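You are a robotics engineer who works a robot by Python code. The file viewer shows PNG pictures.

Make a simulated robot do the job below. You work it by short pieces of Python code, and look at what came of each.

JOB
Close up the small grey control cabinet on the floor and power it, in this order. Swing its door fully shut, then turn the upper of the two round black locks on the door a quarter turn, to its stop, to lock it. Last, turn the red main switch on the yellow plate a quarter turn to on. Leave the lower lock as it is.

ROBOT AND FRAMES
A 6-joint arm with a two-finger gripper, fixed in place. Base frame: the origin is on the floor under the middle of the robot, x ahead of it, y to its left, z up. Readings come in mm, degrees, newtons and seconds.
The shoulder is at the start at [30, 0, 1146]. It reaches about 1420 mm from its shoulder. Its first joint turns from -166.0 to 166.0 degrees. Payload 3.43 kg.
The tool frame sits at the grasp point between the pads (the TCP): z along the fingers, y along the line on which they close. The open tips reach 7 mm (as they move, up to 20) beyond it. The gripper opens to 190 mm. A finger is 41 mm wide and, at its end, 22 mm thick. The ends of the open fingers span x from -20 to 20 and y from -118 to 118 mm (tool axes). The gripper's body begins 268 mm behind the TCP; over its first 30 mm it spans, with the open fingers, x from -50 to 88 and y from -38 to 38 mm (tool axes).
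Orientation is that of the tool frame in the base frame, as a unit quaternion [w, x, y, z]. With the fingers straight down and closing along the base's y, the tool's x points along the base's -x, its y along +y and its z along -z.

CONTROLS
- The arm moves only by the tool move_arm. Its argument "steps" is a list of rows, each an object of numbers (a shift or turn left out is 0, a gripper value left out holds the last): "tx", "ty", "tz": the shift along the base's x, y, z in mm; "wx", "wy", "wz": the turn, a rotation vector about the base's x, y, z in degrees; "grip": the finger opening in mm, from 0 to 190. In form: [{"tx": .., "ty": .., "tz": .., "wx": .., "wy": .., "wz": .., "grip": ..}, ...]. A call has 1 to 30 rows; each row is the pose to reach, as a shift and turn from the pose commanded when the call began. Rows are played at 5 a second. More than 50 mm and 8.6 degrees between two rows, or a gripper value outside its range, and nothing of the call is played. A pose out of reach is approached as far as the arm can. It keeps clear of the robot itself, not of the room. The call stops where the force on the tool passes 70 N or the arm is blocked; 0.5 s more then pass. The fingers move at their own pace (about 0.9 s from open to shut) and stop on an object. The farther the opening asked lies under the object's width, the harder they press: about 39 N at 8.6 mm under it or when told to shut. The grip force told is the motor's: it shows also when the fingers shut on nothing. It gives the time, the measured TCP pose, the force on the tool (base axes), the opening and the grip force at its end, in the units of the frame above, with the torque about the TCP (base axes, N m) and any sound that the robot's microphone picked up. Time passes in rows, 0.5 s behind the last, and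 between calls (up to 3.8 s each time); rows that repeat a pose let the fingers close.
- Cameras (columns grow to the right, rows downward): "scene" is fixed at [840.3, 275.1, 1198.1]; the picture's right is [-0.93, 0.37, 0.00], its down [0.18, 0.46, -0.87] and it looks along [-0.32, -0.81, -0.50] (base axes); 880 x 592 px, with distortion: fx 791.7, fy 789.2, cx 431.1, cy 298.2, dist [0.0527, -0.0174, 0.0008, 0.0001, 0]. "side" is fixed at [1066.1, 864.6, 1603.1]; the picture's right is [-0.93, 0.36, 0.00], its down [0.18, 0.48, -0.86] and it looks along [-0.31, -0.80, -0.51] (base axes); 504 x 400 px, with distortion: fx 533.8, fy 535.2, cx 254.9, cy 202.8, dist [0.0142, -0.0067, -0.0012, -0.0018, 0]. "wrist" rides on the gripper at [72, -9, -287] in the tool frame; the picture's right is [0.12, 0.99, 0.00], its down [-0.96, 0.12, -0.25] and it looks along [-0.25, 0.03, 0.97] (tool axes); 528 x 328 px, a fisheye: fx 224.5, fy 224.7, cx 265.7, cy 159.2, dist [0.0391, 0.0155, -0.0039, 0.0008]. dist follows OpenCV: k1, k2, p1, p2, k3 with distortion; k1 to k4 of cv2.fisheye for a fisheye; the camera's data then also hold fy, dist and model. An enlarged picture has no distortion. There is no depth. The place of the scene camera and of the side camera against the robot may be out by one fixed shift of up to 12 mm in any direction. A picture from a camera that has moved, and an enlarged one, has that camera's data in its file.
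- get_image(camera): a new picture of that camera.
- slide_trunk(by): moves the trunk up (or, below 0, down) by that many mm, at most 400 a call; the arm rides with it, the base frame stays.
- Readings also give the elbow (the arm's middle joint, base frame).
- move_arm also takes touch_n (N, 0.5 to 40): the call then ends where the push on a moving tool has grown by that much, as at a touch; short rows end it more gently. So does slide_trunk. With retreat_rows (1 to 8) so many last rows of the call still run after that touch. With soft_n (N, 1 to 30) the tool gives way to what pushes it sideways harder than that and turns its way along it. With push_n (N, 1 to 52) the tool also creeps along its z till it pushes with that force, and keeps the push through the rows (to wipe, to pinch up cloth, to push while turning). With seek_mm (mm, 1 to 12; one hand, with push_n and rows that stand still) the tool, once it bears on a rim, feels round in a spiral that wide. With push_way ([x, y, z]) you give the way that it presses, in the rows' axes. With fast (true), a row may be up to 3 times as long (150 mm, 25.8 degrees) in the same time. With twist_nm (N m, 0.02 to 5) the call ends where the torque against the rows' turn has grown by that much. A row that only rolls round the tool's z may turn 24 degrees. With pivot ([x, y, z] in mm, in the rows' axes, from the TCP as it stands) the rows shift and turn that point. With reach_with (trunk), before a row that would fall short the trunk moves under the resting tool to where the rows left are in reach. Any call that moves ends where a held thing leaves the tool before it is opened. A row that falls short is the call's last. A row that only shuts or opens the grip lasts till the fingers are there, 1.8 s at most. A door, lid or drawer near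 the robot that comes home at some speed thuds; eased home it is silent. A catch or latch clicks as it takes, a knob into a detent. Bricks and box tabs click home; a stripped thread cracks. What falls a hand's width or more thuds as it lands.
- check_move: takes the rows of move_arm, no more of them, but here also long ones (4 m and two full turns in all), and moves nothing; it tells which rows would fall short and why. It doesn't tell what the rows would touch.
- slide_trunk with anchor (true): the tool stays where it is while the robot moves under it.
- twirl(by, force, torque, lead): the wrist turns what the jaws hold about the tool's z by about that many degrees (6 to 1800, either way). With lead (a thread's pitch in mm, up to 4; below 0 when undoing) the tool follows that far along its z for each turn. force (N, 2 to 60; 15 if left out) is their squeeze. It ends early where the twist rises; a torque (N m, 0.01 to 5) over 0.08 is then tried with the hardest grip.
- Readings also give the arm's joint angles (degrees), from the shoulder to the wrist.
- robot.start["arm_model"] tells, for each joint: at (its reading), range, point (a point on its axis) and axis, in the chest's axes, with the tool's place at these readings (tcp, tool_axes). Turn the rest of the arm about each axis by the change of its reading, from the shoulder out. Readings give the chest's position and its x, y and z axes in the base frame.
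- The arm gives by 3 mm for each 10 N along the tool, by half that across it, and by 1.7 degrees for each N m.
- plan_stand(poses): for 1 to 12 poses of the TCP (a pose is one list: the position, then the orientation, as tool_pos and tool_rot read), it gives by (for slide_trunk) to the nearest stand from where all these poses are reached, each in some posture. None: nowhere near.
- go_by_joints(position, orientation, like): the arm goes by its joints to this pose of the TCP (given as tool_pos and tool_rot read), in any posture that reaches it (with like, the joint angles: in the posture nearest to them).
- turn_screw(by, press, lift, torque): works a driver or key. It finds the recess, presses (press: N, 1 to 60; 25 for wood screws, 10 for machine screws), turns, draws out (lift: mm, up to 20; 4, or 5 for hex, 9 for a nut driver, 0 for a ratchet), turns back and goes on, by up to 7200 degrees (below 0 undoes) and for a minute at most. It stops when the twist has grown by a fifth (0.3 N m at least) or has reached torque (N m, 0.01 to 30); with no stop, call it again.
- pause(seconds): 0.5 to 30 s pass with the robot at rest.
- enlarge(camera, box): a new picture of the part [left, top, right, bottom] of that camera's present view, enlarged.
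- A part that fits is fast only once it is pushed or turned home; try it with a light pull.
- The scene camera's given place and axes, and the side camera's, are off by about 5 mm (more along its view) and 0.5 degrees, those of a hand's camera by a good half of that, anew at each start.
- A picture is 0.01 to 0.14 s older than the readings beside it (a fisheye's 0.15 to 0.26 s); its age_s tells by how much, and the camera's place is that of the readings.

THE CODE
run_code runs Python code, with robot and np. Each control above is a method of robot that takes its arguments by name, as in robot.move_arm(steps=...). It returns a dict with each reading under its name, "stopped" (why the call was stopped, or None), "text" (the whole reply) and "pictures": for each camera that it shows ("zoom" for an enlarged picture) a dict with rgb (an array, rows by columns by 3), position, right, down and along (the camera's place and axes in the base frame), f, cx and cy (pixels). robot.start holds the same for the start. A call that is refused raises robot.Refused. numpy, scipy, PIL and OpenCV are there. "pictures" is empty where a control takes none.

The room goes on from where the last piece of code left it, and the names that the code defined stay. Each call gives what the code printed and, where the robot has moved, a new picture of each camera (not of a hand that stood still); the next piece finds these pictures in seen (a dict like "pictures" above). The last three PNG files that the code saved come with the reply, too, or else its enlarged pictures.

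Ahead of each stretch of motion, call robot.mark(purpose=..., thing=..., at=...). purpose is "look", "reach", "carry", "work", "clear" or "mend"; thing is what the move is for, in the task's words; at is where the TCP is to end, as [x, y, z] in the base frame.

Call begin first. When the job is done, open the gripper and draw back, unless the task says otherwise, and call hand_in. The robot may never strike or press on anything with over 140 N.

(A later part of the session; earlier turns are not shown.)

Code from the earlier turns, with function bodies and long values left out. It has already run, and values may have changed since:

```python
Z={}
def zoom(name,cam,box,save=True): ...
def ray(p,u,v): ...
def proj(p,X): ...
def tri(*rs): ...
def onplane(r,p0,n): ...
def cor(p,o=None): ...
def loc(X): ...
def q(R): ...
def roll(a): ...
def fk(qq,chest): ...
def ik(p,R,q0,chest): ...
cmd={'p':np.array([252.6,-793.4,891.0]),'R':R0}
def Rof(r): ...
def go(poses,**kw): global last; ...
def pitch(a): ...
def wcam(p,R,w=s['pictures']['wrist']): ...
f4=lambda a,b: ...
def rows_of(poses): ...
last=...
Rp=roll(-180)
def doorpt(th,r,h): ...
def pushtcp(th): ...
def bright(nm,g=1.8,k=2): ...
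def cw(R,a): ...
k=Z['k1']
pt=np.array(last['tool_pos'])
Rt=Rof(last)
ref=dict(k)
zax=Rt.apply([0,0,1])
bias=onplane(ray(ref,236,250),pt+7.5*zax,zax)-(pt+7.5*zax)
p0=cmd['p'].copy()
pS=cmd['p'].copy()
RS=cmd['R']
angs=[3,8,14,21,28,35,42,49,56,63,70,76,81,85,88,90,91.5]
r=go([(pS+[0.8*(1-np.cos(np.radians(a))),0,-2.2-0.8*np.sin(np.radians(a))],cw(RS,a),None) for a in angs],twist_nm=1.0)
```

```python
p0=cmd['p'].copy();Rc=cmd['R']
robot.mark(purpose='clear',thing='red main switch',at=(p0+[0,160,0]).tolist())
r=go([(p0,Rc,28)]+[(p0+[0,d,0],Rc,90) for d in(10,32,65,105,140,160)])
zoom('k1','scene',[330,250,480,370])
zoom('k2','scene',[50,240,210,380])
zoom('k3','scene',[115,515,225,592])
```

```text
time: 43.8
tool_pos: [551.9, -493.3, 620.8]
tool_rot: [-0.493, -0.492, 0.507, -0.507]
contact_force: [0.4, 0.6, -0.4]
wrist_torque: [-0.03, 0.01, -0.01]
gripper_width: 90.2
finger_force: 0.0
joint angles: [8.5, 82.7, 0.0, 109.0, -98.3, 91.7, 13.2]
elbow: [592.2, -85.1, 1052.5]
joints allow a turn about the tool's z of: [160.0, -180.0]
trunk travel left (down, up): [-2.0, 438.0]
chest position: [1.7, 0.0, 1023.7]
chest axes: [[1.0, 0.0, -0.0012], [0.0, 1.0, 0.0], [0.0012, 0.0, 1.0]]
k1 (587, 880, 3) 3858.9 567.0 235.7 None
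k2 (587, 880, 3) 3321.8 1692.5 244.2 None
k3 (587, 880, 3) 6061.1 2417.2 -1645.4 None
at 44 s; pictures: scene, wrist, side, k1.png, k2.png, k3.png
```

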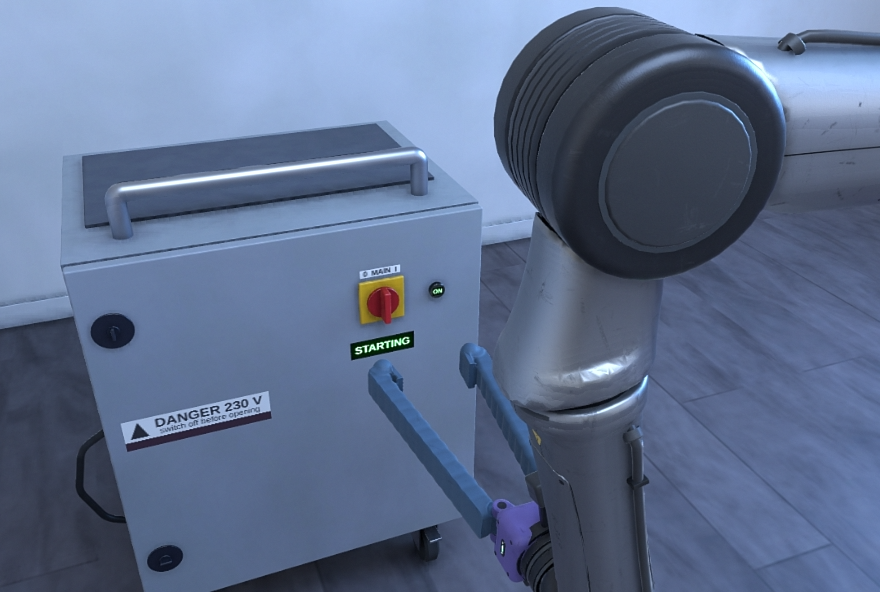

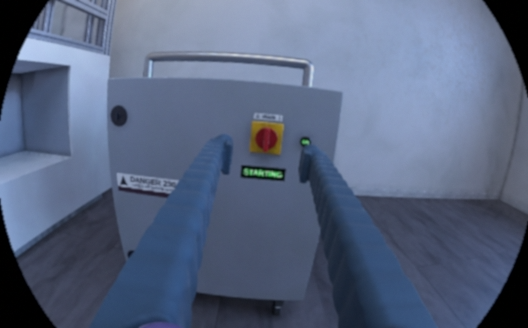

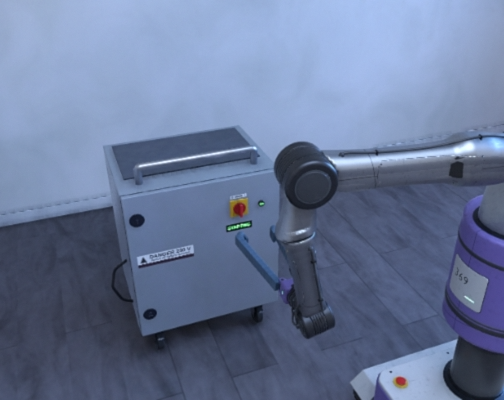

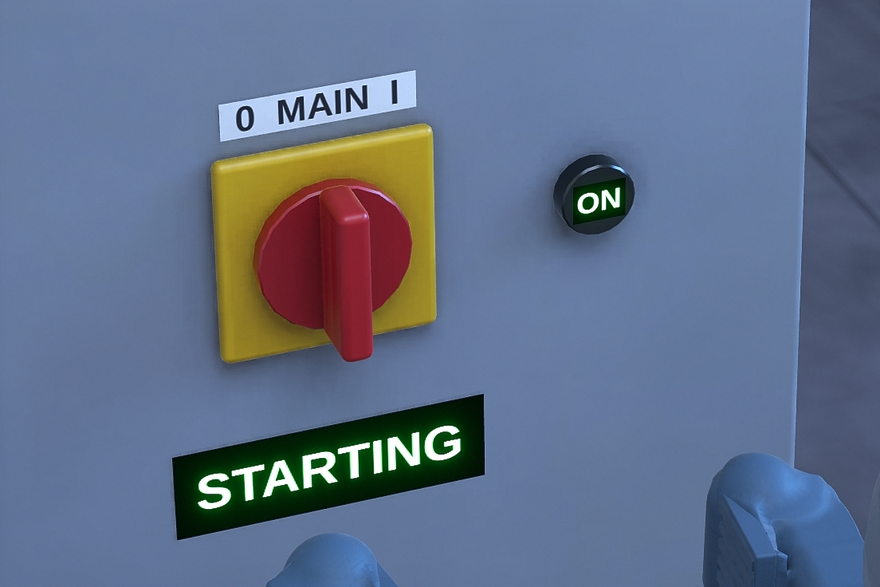

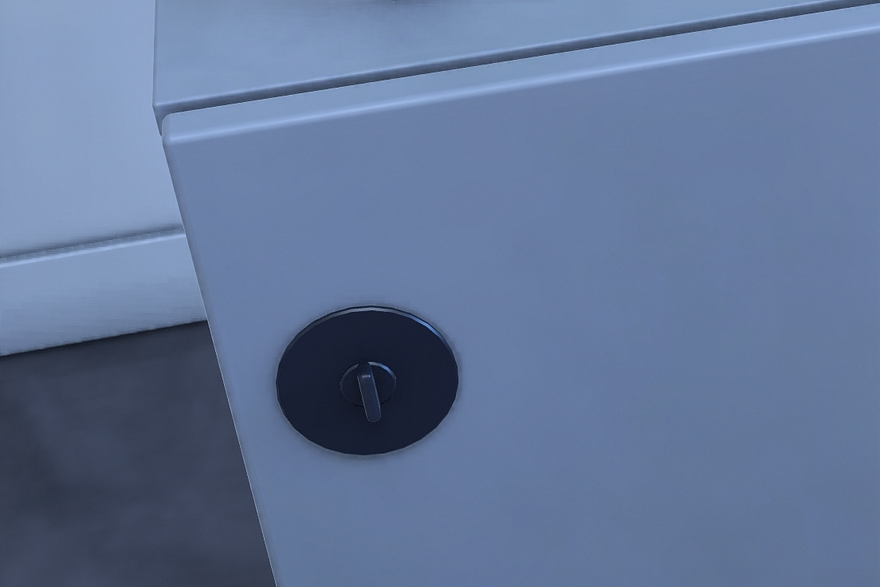

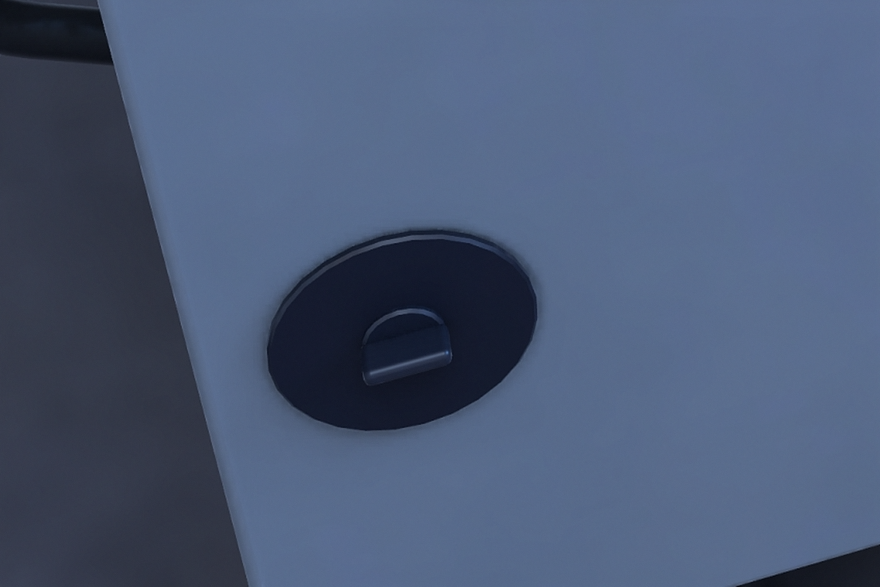

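Request:
hand_in()

```text
Handed in.
```

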